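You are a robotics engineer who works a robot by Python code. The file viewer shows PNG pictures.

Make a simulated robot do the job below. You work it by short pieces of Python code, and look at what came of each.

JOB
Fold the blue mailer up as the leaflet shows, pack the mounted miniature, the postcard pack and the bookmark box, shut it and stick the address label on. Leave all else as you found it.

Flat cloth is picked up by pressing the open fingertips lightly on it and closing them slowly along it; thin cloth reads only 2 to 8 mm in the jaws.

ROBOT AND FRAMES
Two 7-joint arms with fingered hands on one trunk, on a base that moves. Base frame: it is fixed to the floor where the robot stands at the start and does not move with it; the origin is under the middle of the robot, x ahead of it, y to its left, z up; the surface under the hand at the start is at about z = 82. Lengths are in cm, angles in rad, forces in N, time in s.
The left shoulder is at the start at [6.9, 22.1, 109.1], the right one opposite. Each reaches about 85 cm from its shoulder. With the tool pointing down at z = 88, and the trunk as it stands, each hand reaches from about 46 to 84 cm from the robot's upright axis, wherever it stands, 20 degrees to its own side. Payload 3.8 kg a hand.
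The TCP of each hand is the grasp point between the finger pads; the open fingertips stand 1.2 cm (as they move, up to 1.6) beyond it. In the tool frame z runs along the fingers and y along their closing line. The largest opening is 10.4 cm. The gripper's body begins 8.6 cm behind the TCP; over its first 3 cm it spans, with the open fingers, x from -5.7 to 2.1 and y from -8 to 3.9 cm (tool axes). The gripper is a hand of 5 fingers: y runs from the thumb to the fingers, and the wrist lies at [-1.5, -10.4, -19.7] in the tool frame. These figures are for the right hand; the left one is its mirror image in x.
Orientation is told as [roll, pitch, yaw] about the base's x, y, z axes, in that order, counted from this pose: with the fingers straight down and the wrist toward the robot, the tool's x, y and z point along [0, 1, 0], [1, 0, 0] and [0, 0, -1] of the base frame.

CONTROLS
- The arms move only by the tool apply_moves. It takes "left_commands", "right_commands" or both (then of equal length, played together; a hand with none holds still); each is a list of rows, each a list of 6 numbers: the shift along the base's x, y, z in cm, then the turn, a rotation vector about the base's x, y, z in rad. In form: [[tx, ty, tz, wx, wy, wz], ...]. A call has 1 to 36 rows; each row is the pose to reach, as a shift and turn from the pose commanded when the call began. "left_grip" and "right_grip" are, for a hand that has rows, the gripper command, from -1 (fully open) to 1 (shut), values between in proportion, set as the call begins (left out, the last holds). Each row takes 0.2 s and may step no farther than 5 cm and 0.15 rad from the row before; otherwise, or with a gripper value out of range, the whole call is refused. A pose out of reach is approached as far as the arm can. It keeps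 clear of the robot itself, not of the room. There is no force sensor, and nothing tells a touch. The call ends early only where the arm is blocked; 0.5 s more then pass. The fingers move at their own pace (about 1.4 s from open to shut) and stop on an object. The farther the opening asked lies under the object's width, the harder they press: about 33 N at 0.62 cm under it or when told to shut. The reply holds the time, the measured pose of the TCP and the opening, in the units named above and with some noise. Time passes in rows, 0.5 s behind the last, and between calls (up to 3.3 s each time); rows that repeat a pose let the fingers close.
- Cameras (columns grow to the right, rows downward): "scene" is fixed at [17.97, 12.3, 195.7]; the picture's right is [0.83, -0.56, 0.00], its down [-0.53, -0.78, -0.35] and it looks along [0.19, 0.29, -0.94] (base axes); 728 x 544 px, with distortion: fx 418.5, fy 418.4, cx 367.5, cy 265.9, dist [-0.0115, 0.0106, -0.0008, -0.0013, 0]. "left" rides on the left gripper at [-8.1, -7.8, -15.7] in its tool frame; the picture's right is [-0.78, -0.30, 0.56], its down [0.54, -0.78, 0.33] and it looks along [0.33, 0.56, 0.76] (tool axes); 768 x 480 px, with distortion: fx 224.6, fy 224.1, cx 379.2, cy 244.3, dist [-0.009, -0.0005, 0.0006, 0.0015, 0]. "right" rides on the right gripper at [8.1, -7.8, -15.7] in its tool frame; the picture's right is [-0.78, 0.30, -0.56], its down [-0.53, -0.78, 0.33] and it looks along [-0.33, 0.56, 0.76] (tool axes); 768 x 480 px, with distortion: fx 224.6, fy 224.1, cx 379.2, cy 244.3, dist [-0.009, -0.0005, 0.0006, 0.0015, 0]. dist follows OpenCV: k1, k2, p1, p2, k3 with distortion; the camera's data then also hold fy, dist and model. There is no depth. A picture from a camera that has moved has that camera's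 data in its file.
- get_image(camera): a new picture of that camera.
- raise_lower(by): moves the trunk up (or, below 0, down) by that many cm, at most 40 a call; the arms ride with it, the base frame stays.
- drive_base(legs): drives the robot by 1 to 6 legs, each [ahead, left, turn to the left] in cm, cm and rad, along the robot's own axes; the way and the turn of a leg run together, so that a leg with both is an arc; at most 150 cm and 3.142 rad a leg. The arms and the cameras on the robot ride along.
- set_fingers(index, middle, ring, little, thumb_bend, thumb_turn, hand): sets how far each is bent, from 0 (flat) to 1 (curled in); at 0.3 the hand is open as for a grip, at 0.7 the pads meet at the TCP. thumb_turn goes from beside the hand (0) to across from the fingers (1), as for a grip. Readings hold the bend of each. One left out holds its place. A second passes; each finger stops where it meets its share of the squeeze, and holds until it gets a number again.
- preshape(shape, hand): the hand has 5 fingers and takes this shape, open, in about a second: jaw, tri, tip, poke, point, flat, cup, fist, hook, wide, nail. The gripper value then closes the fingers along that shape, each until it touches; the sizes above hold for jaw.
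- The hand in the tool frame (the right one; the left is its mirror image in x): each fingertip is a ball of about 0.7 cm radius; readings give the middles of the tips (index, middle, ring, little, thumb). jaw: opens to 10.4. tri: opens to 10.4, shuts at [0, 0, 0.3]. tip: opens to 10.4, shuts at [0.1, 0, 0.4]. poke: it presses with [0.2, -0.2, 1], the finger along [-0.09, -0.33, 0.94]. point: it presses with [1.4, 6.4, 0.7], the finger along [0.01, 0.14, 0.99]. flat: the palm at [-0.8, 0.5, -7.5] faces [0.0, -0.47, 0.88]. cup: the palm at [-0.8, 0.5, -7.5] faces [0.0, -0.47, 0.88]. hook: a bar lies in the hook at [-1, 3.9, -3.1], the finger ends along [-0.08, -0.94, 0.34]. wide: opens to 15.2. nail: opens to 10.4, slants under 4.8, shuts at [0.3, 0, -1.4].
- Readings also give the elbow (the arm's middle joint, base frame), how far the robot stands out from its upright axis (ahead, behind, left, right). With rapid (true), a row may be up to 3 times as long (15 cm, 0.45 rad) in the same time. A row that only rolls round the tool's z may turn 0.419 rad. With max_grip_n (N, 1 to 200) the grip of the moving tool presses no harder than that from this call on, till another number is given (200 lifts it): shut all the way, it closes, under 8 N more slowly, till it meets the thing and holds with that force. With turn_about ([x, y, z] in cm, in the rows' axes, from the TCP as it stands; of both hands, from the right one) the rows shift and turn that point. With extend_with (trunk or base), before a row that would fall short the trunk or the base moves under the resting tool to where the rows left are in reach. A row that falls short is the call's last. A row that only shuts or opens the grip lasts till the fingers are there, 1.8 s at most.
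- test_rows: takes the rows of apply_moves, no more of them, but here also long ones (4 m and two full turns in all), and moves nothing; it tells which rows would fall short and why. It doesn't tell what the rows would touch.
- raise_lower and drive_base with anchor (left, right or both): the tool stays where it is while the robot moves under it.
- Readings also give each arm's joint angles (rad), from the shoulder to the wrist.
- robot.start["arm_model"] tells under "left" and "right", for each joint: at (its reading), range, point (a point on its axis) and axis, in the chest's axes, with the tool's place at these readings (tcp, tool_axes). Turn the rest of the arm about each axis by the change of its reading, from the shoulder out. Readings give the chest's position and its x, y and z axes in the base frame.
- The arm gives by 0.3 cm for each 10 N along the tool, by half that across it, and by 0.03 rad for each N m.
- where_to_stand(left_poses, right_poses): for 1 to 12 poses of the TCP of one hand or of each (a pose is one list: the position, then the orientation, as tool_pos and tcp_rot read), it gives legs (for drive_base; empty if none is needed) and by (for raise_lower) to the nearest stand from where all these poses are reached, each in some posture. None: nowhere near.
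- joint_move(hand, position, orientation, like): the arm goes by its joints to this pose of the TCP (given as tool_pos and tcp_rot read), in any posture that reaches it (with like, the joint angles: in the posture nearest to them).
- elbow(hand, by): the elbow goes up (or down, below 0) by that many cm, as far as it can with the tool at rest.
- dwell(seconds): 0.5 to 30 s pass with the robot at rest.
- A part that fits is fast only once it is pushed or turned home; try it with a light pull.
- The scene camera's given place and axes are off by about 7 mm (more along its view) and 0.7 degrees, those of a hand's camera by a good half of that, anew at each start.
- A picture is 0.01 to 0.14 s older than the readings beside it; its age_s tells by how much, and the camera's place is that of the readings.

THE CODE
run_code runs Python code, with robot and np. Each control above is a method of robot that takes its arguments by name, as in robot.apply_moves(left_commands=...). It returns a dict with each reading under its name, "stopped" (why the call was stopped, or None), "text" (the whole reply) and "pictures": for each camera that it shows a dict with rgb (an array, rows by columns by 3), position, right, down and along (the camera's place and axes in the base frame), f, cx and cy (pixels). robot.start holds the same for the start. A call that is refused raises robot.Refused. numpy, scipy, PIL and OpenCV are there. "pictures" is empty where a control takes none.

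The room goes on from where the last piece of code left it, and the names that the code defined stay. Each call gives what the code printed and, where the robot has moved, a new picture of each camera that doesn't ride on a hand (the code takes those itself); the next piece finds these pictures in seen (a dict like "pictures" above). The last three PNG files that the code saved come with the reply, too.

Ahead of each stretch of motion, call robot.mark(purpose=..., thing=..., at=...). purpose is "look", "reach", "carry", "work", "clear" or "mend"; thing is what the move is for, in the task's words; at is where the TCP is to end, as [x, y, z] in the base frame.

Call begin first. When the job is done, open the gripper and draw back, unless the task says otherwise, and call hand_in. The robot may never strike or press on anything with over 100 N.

Request:
begin()

```text
The code runs in /workdir/runs/start0.
time_s: 0.0
left_tool_pos: [36.2, 47.4, 110.11]
left_tcp_rot: [0.001, 0.001, -0.001]
left_grip_width: 10.38
left_shape: jaw
left_bend: [0.3, 0.3, 0.3, 0.3, 0.3, 0.97]
left_fingertips: [[-0.57, 5.81, 0.28], [1.11, 5.93, 0.46], [2.78, 5.95, 0.0], [4.24, 5.7, -1.95], [0.02, -5.94, 0.26]]
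left_joint angles: [0.257, 1.225, 0.949, 1.993, 1.429, -1.974, 0.147]
left_elbow: [8.93, 50.28, 101.51]
right_tool_pos: [49.05, 7.29, 111.68]
right_tcp_rot: [-0.002, 0.002, 0.001]
right_grip_width: 10.34
right_shape: jaw
right_bend: [0.3, 0.3, 0.3, 0.3, 0.3, 0.97]
right_fingertips: [[0.67, 5.72, 0.28], [-1.1, 5.92, 0.39], [-2.75, 5.82, -0.01], [-4.25, 5.69, -1.91], [-0.03, -5.89, 0.16]]
right_joint angles: [2.089, 0.173, -1.244, 1.585, -1.908, 1.827, -1.827]
right_elbow: [34.36, -24.35, 119.01]
trunk travel left (down, up): [-17.5, 28.1]
robot x, y, heading: [-0.1, -0.04, 0.001]
stands out: [56.7, 31.6, 56.5, 30.9]
chest position: [3.02, 0.02, 110.0]
chest axes: [[0.9785, 0.0, -0.2062], [0.0, 1.0, -0.0001], [0.2062, 0.0001, 0.9785]]
at 0 s; pictures: scene
```

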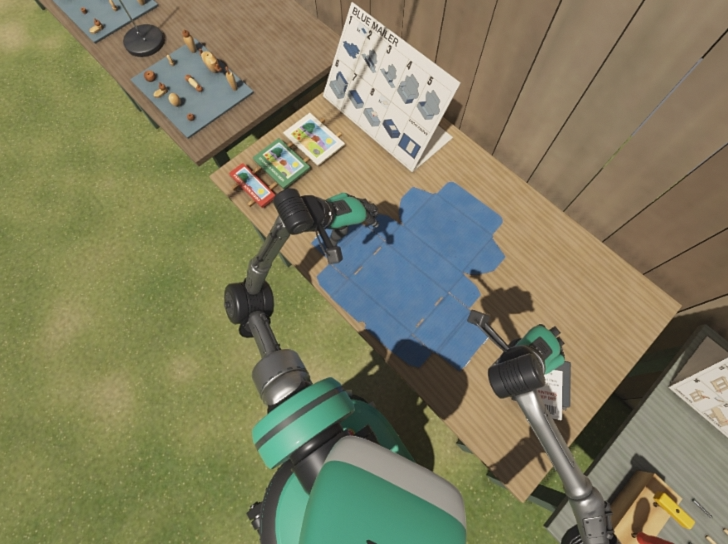

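```python
from PIL import Image
import cv2, json
print(robot.start.keys())
for k,v in robot.start.items():
    if k not in ('pictures','text'): print(k, v)
ims={}
for c in ['scene','left','right']:
    r=robot.get_image(camera=c)
    p=r['pictures'][c]
    ims[c]=p
    print(c,{k:v for k,v in p.items() if k!='rgb'})
    im=Image.fromarray(p['rgb'])
    im.resize((im.width*2,im.height*2),Image.LANCZOS).save(f'{c}0.png')
```

```text
dict_keys(['stopped', 'text', 'time_s', 'left_tool_pos', 'left_tcp_rot', 'left_grip_width', 'left_shape', 'left_bend', 'left_fingertips', 'left_joint angles', 'left_elbow', 'right_tool_pos', 'right_tcp_rot', 'right_grip_width', 'right_shape', 'right_bend', 'right_fingertips', 'right_joint angles', 'right_elbow', 'trunk travel left (down, up)', 'robot x, y, heading', 'stands out', 'chest position', 'chest axes', 'pictures', 'arm_model'])
stopped None
time_s 0.0
left_tool_pos [36.2, 47.4, 110.11]
left_tcp_rot [0.001, 0.001, -0.001]
left_grip_width 10.38
left_shape jaw
left_bend [0.3, 0.3, 0.3, 0.3, 0.3, 0.97]
left_fingertips [[-0.57, 5.81, 0.28], [1.11, 5.93, 0.46], [2.78, 5.95, 0.0], [4.24, 5.7, -1.95], [0.02, -5.94, 0.26]]
left_joint angles [0.257, 1.225, 0.949, 1.993, 1.429, -1.974, 0.147]
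left_elbow [8.93, 50.28, 101.51]
right_tool_pos [49.05, 7.29, 111.68]
right_tcp_rot [-0.002, 0.002, 0.001]
right_grip_width 10.34
right_shape jaw
right_bend [0.3, 0.3, 0.3, 0.3, 0.3, 0.97]
right_fingertips [[0.67, 5.72, 0.28], [-1.1, 5.92, 0.39], [-2.75, 5.82, -0.01], [-4.25, 5.69, -1.91], [-0.03, -5.89, 0.16]]
right_joint angles [2.089, 0.173, -1.244, 1.585, -1.908, 1.827, -1.827]
right_elbow [34.36, -24.35, 119.01]
trunk travel left (down, up) [-17.5, 28.1]
robot x, y, heading [-0.1, -0.04, 0.001]
stands out [56.7, 31.6, 56.5, 30.9]
chest position [3.02, 0.02, 110.0]
chest axes [[0.9785, 0.0, -0.2062], [0.0, 1.0, -0.0001], [0.2062, 0.0001, 0.9785]]
arm_model {'left': {'at': [0.25587, 1.22435, 0.94894, 1.99352, 1.42873, -1.97449, 0.14661], 'range': [[-1.15192, 2.96706], [-0.40143, 2.56563], [-2.56563, 2.56563], [0.03491, 2.51327], [-2.86234, 2.86234], [-2.00713, 2.00713], [-3.00197, 3.00197]], 'point': [[3.97, 15.19, 0.02], [3.97, 22.09, 0.02], [4.72, 30.34, -2.85], [7.57, 50.38, -6.94], [11.42, 51.84, 3.16], [18.16, 48.84, 24.21], [22.3, 48.84, 20.59]], 'axis': [[0.0, -1.0, -0.0001], [0.9674, 0.0, 0.2534], [-0.086, -0.9406, 0.3283], [0.9251, -0.1977, -0.3241], [-0.302, 0.1343, -0.9438], [-0.0969, -0.9892, -0.1098], [-0.7535, 0.0008, 0.6575]], 'slides': [False, False, False, False, False, False, False], 'tcp': [32.44, 47.33, 7.06], 'tool_axes': [[0.0009, 1.0, -0.0003], [0.9785, -0.0008, 0.2061], [0.2061, -0.0004, -0.9785]]}, 'right': {'at': [2.08916, 0.17261, -1.24477, 1.58424, -1.90764, 1.82701, -1.82806], 'range': [[-1.15192, 2.96706], [-0.40143, 2.56563], [-2.56563, 2.56563], [0.03491, 2.51327], [-2.86234, 2.86234], [-2.00713, 2.00713], [-3.00197, 3.00197]], 'point': [[3.97, -15.22, 0.02], [3.97, -22.13, 0.02], [11.46, -23.63, 4.3], [28.9, -24.38, 15.34], [31.13, -15.04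, 20.5], [30.48, 5.82, 28.35], [34.63, 5.83, 24.74]], 'axis': [[0.0, -1.0, -0.0001], [0.4957, 0.0001, -0.8685], [0.8556, -0.1719, 0.4883], [-0.5174, -0.3156, 0.7954], [-0.0289, 0.9354, 0.3524], [-0.6363, 0.2547, -0.7282], [0.7531, 0.0002, -0.6579]], 'slides': [False, False, False, False, False, False, False], 'tcp': [44.76, 7.33, 11.2], 'tool_axes': [[0.0001, 1.0, 0.0004], [0.9787, -0.0001, 0.2055], [0.2055, 0.0003, -0.9787]]}}
scene {'position': array([ 17.97,  12.3 , 195.7 ]), 'right': array([ 0.8273, -0.5618,  0.    ]), 'down': array([-0.5271, -0.7761, -0.3463]), 'along': array([ 0.1946,  0.2865, -0.9381]), 'f': 418.5, 'cx': 367.5, 'cy': 265.9, 'fy': 418.4, 'dist': array([-0.0115,  0.0106, -0.0008, -0.0013,  0.    ]), 'model': 'radial', 'age_s': 0.055}
left {'position': array([ 28.61,  39.15, 125.74]), 'right': array([-0.2978, -0.7762, -0.5556]), 'down': array([-0.7767,  0.5355, -0.3317]), 'along': array([ 0.555 ,  0.3328, -0.7624]), 'f': 224.6, 'cx': 379.2, 'cy': 244.3, 'fy': 224.1, 'dist': array([-0.009 , -0.0005,  0.0006,  0.0015,  0.    ]), 'model': 'radial', 'age_s': 0.054}
right {'position': array([ 41.38,  15.66, 127.22]), 'right': array([ 0.2969, -0.7758,  0.5569]), 'down': array([-0.7781, -0.5346, -0.3299]), 'along': array([ 0.5536, -0.3353, -0.7623]), 'f': 224.6, 'cx': 379.2, 'cy': 244.3, 'fy': 224.1, 'dist': array([-0.009 , -0.0005,  0.0006,  0.0015,  0.    ]), 'model': 'radial', 'age_s': 0.048}
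at 0 s; pictures: scene0.png, left0.png, right0.png
```

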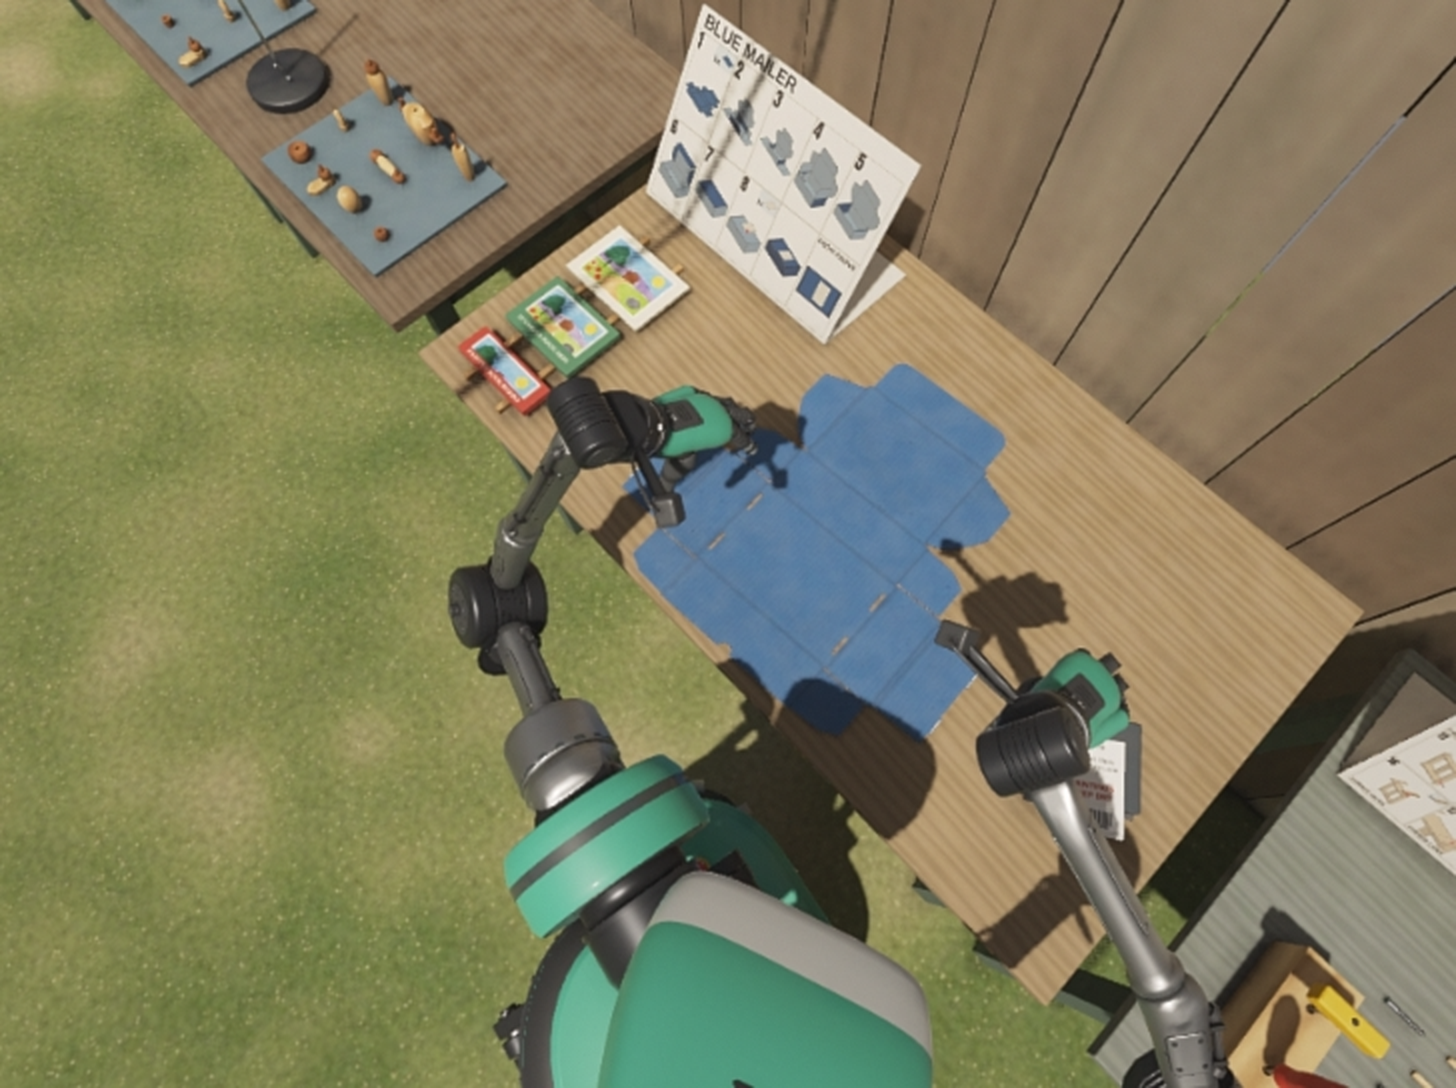

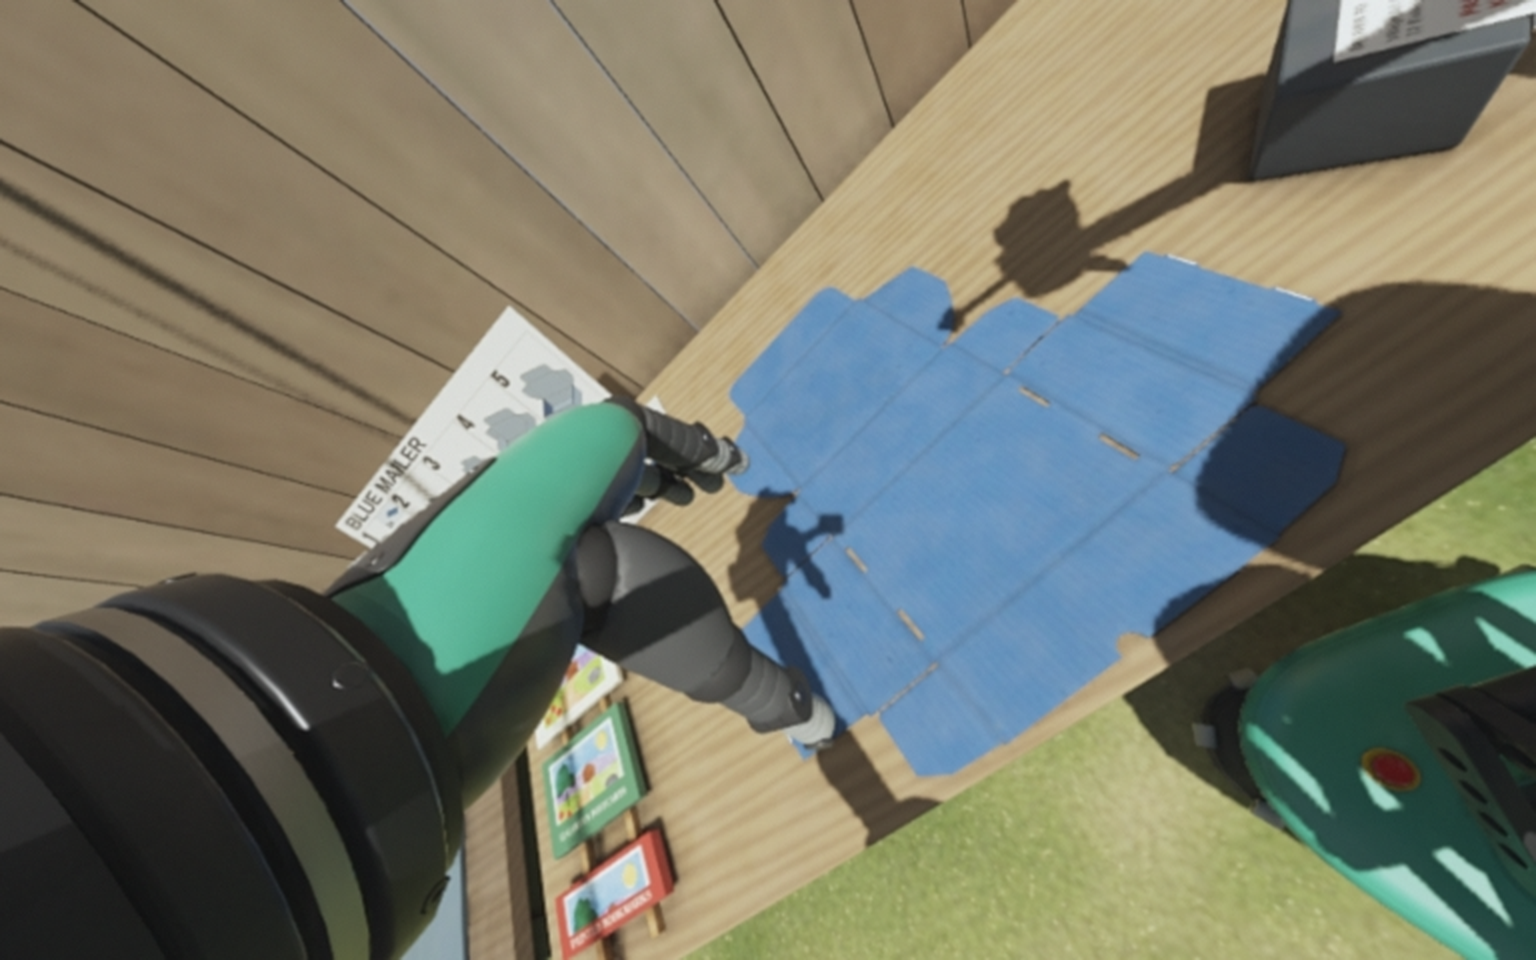

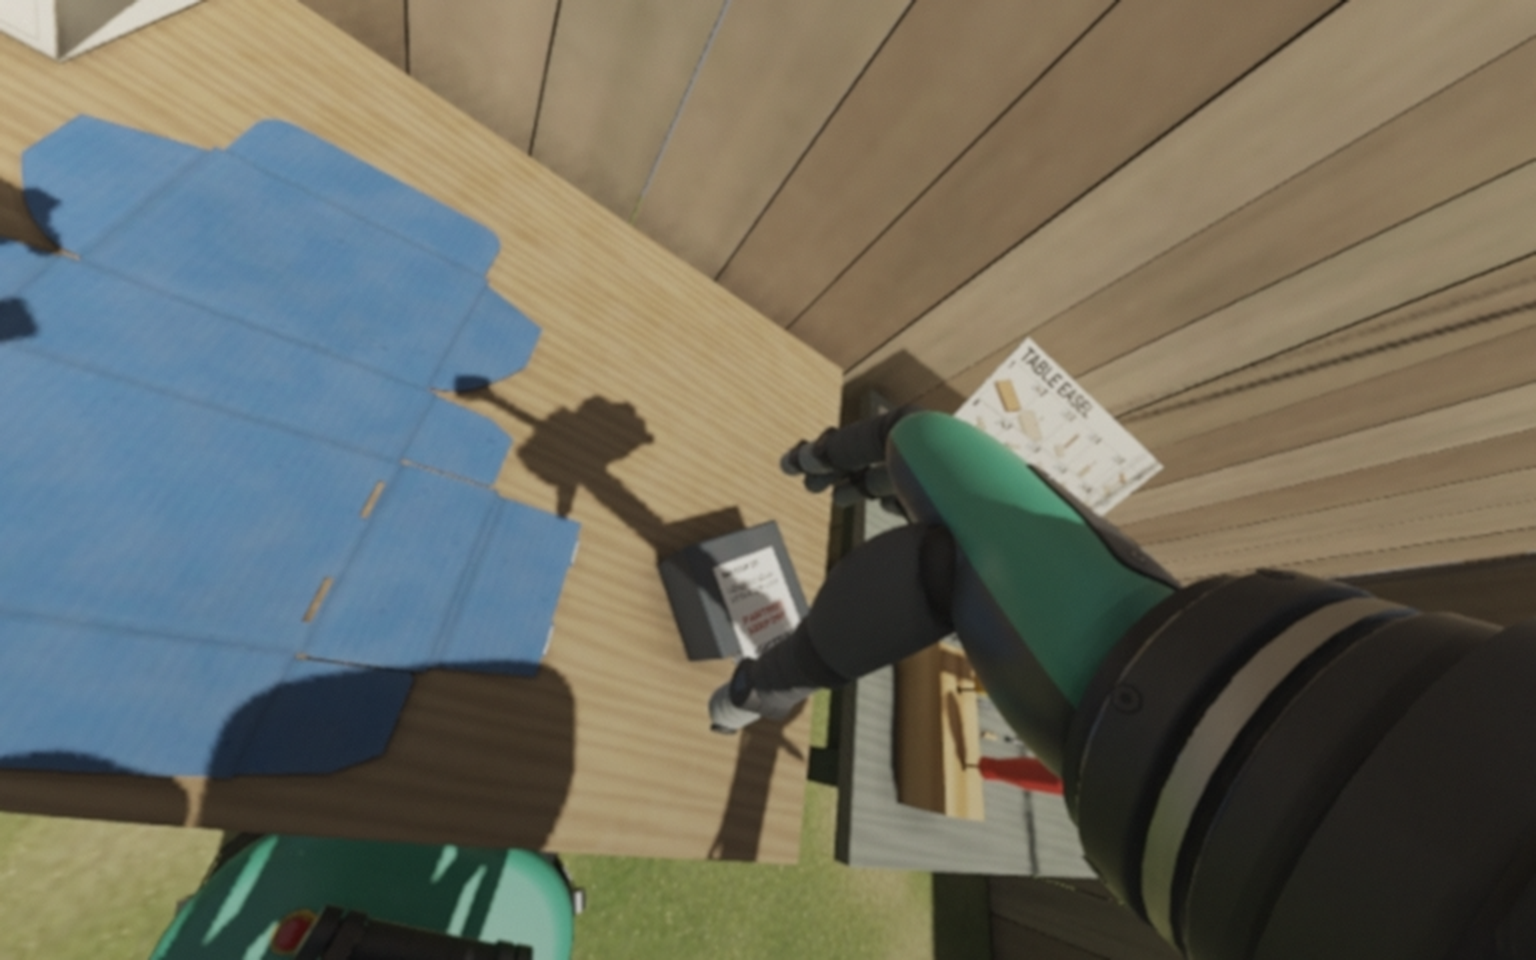

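```python
import numpy as np, cv2
from PIL import Image, ImageDraw
def K(p): return np.array([[p['f'],0,p['cx']],[0,p.get('fy',p['f']),p['cy']],[0,0,1.]])
def Rm(p):
    R=np.array([p['right'],p['down'],p['along']],float)
    u,s,vt=np.linalg.svd(R); return u@vt
def proj(p,P):
    P=np.asarray(P,float).reshape(-1,3)
    c=(P-p['position'])@Rm(p).T
    x=c[:,0]/c[:,2];y=c[:,1]/c[:,2]
    k1,k2,p1,p2,k3=p['dist']
    r2=x*x+y*y
    f=1+k1*r2+k2*r2*r2+k3*r2**3
    xd=x*f+2*p1*x*y+p2*(r2+2*x*x); yd=y*f+p1*(r2+2*y*y)+2*p2*x*y
    out=np.c_[p['f']*xd+p['cx'],p['fy']*yd+p['cy']]
    out[(c[:,2]<=0.1)|(r2>9)]=-1e4
    return out
def ray(p,uv):
    uv=np.asarray(uv,float).reshape(-1,1,2)
    n=cv2.undistortPoints(uv,K(p),np.array(p['dist'],float)).reshape(-1,2)
    d=np.c_[n,np.ones(len(n))]@Rm(p)
    return d/np.linalg.norm(d,axis=1,keepdims=True)
def onz(p,uv,z):
    d=ray(p,uv); t=(z-p['position'][2])/d[:,2]
    return p['position']+d*t[:,None]
def tri(ps,uvs):
    A=np.zeros((3,3));b=np.zeros(3)
    ds=[]
    for p,uv in zip(ps,uvs):
        d=ray(p,uv)[0]; M=np.eye(3)-np.outer(d,d); A+=M;b+=M@p['position']; ds.append(M)
    X=np.linalg.solve(A,b)
    return X,[float(np.linalg.norm(M@(X-p['position']))) for M,p in zip(ds,ps)]
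def avg(cam,n=8):
    acc=None
    for i in range(n):
        p=robot.get_image(camera=cam)['pictures'][cam]
        a=p['rgb'].astype(np.float32)
        acc=a if acc is None else acc+a
    p=dict(p); p['rgb']=np.clip(acc/n+.5,0,255).astype(np.uint8); return p
def plane(p,O,U,V,ur,vr,s=12):
    us=np.arange(ur[0],ur[1],1/s); vs=np.arange(vr[0],vr[1],1/s)
    uu,vv=np.meshgrid(us,vs)
    P=np.array(O,float)+uu.reshape(-1,1)*np.array(U,float)+vv.reshape(-1,1)*np.array(V,float)
    q=proj(p,P).astype(np.float32).reshape(len(vs),len(us),2)
    return cv2.remap(p['rgb'],q[...,0],q[...,1],cv2.INTER_CUBIC)
def crop(p,x0,y0,x1,y1,s=5,name=None):
    im=Image.fromarray(p['rgb']).crop((x0,y0,x1,y1)).resize(((x1-x0)*s,(y1-y0)*s),Image.BICUBIC)
    if name: im.save(name)
    return im
S0=avg('scene',10);L0=avg('left',10);R0=avg('right',10)
crop(S0,315,0,470,180,7,'a.png')
def top(p,z,xr,yr,s=10,grid=5):
    # picture: up=+x, right=-y
    im=plane(p,[xr[1],yr[1],z],[0,-1,0],[-1,0,0],(0,yr[1]-yr[0]),(0,xr[1]-xr[0]),s)
    I=Image.fromarray(im);d=ImageDraw.Draw(I)
    if grid:
        for x in range(int(np.ceil(xr[0]/grid))*grid,int(xr[1]),grid):
            for y in range(int(np.ceil(yr[0]/grid))*grid,int(yr[1]),grid):
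                u=(yr[1]-y)*s;v=(xr[1]-x)*s
                d.ellipse([u-1,v-1,u+1,v+1],fill=(255,0,0))
            d.text((0,(xr[1]-x)*s-5),str(x),fill=(255,255,0))
        for y in range(int(np.ceil(yr[0]/grid))*grid,int(yr[1]),grid):
            d.text(((yr[1]-y)*s-5,0),str(y),fill=(255,255,0))
    return I
top(S0,82,(0,110),(-30,110),10).save('b.png')
```

```text
at 0 s; pictures: a.png, b.png
```

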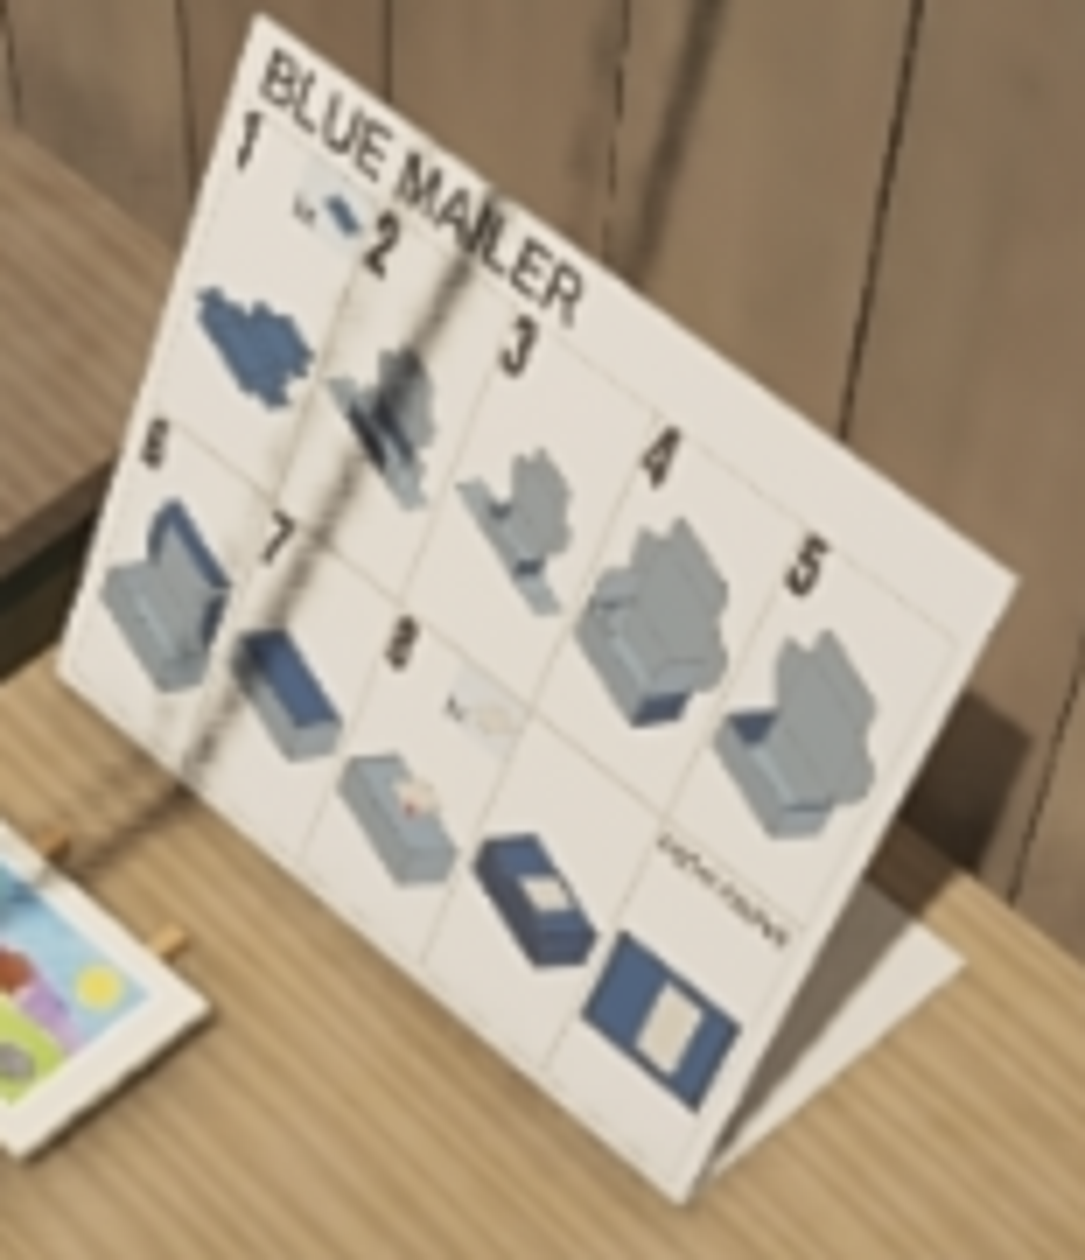

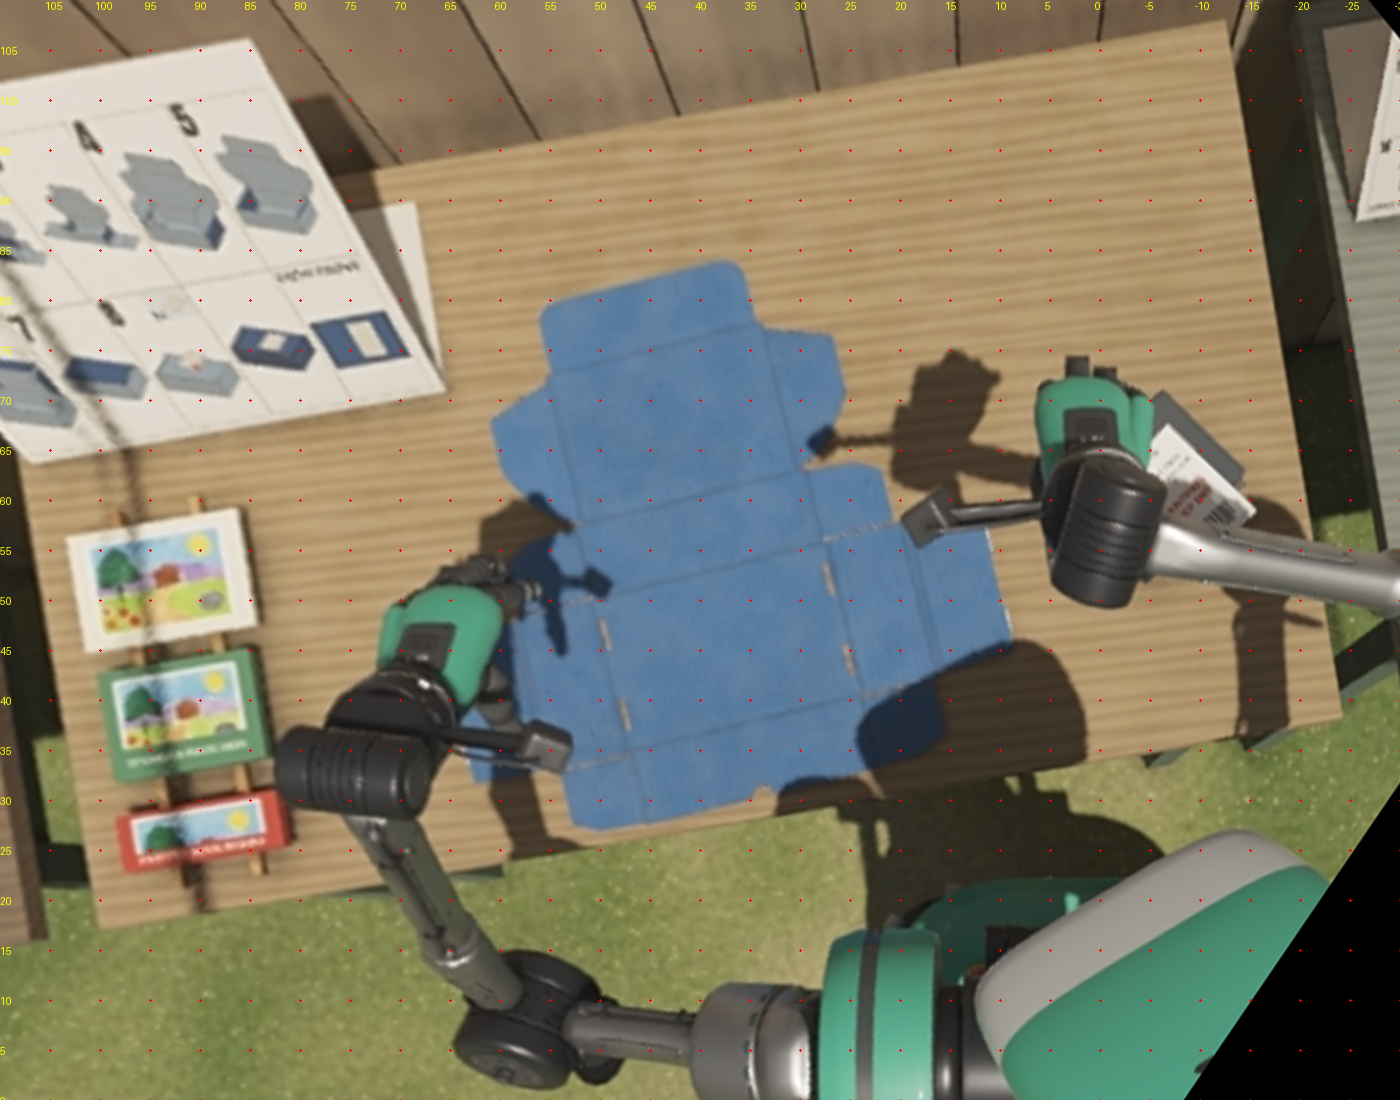

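```python
c=np.array([(258,15),(1018,578),(685,1207),(57,672)],float)/7+[315,0]-0.5+0.5/7
H=cv2.getPerspectiveTransform(c.astype(np.float32),np.array([(0,0),(1600,0),(1600,1130),(0,1130)],np.float32))
Image.fromarray(cv2.warpPerspective(S0['rgb'],H,(1600,1130),flags=cv2.INTER_LANCZOS4)).save('a.png')
top(L0,82,(20,90),(0,75),16).save('b.png')
top(R0,82,(20,90),(-20,65),16).save('c.png')
print(onz(S0,c[2:],82))
```

```text
[[ 71.07276567  65.2046498   82.        ]
 [ 63.73272641 106.81724074  82.        ]]
at 0 s; pictures: a.png, b.png, c.png
```

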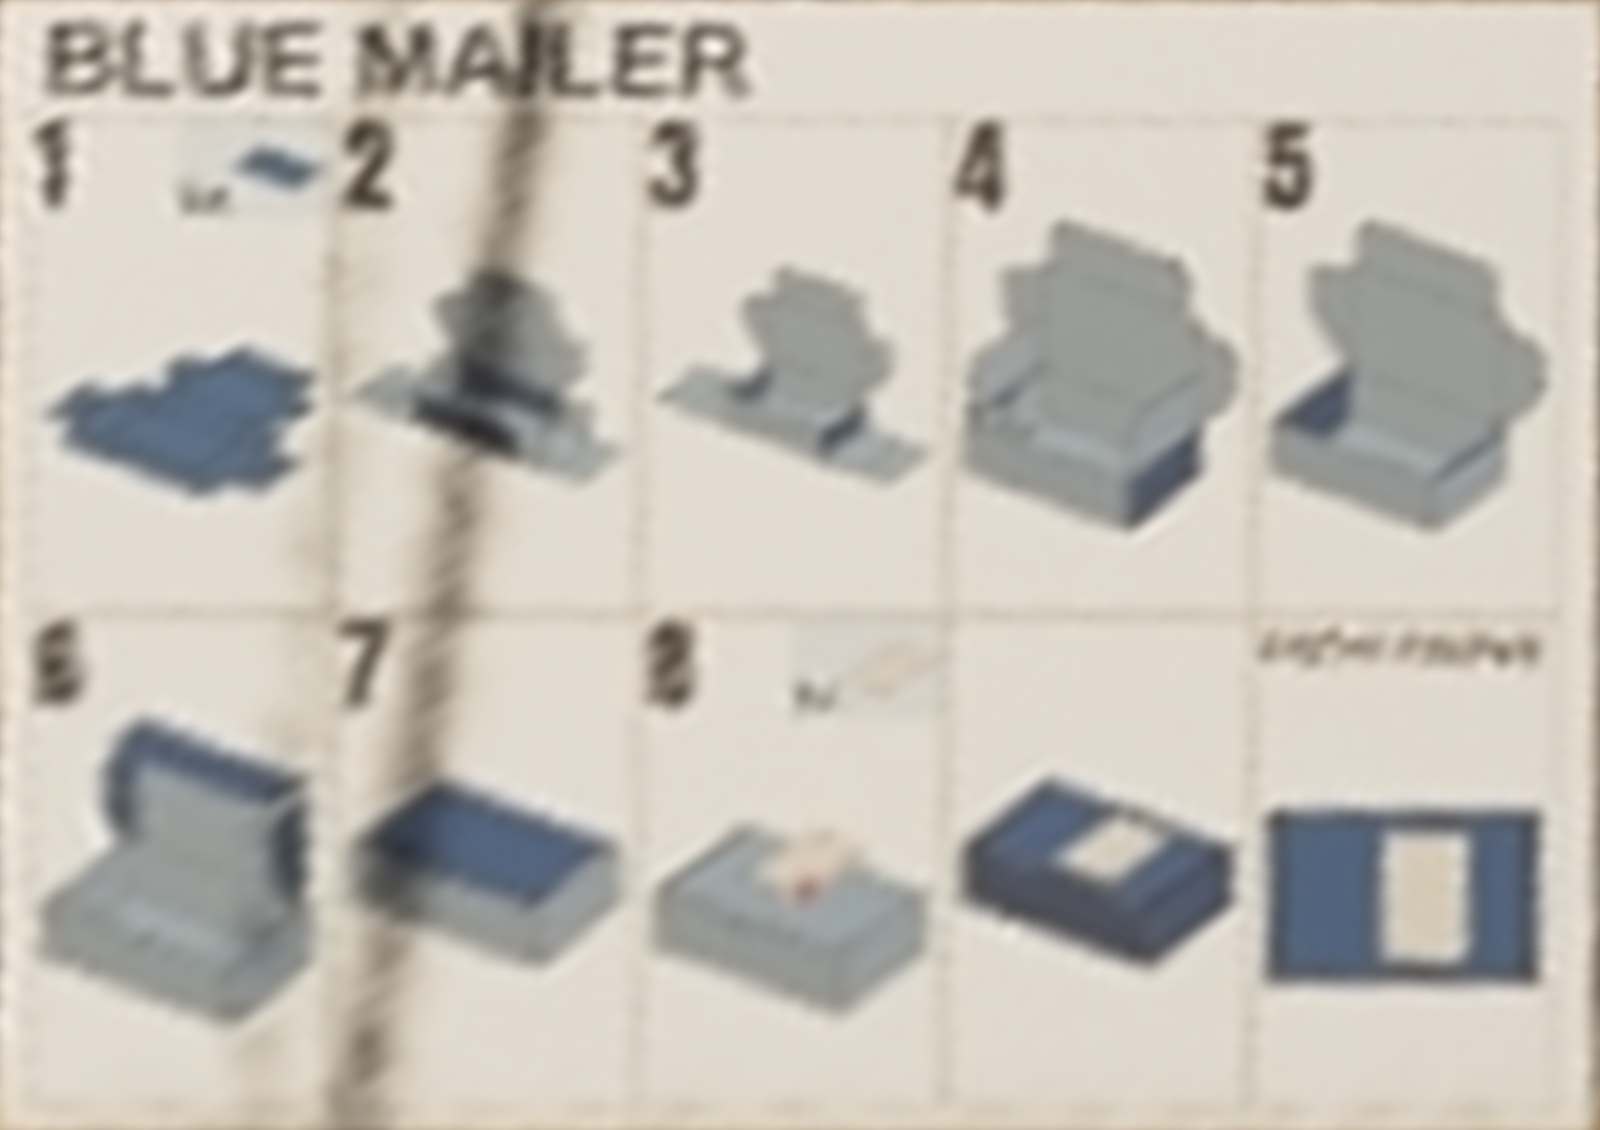

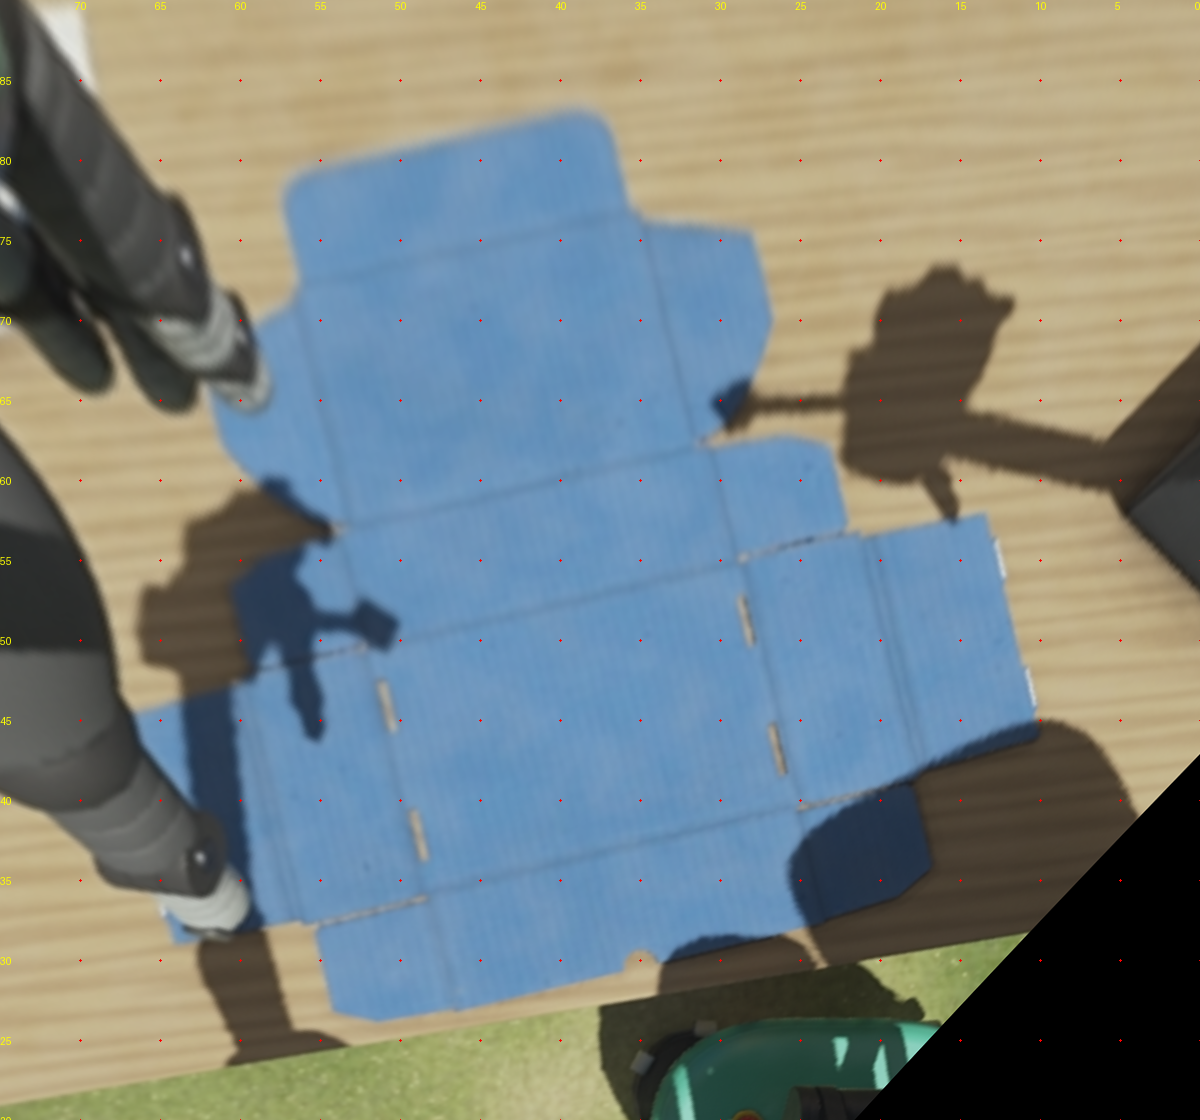

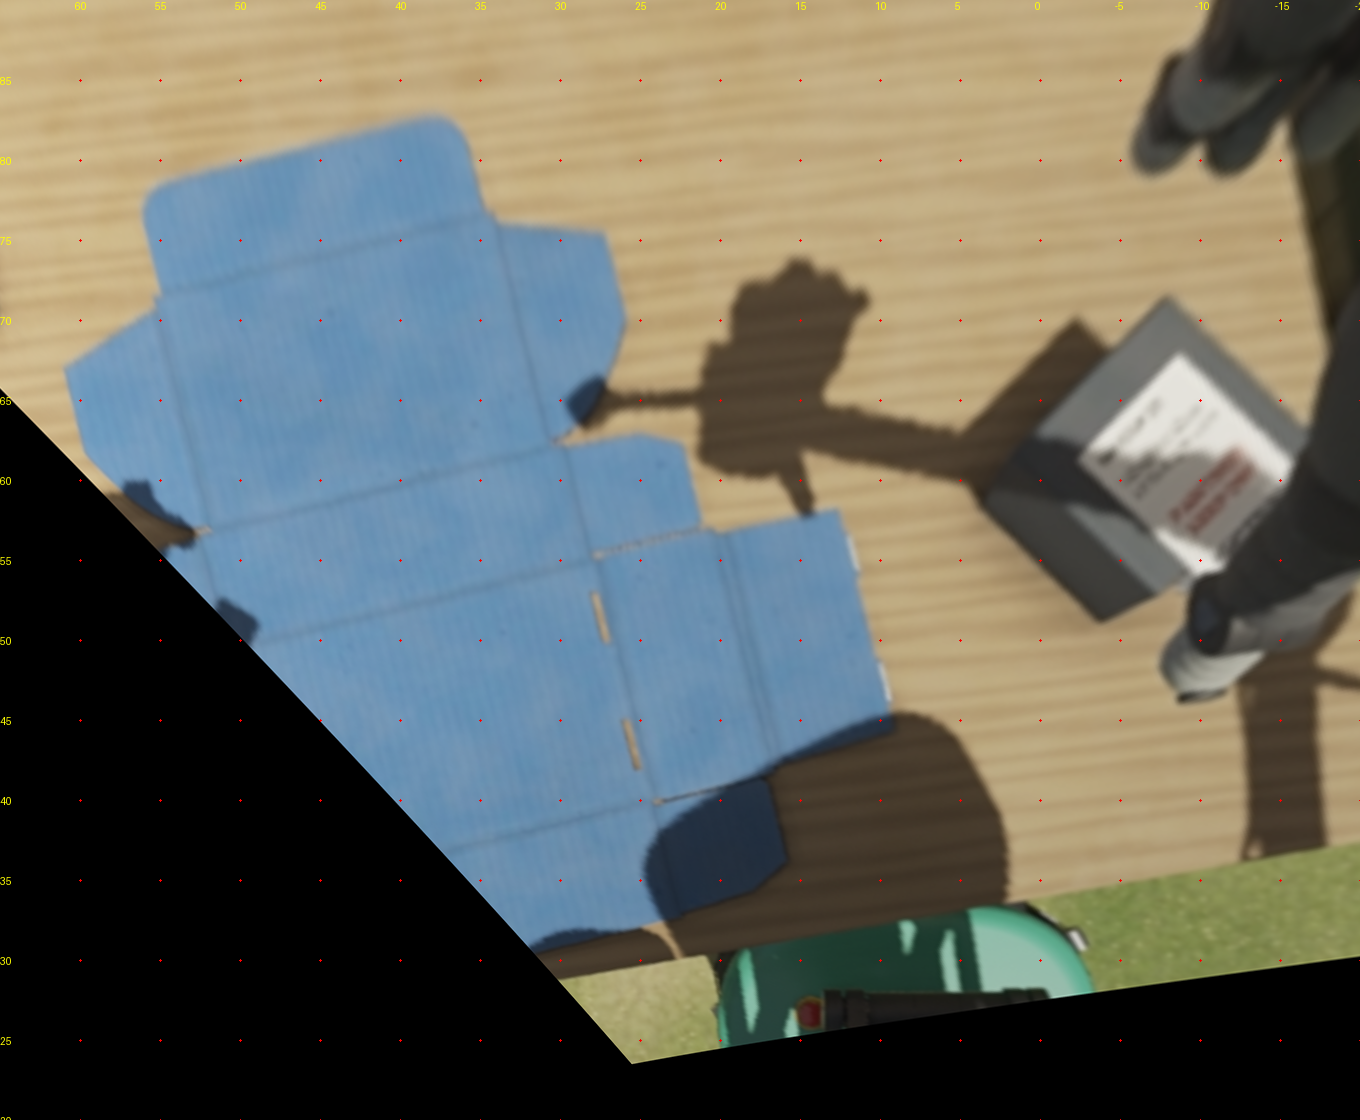

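```python
a=crop(L0,340,310,440,400,7); b=crop(L0,310,190,410,280,7)
c_=crop(R0,340,310,440,400,7); d=crop(R0,370,190,470,280,7)
I=Image.new('RGB',(1400,1260)); I.paste(a,(0,0));I.paste(b,(700,0));I.paste(c_,(0,630));I.paste(d,(700,630)); I.save('a.png')
crop(L0,480,0,768,270,5,'b.png')
crop(L0,255,310,480,480,6,'c.png')
```

```text
at 0 s; pictures: a.png, b.png, c.png
```

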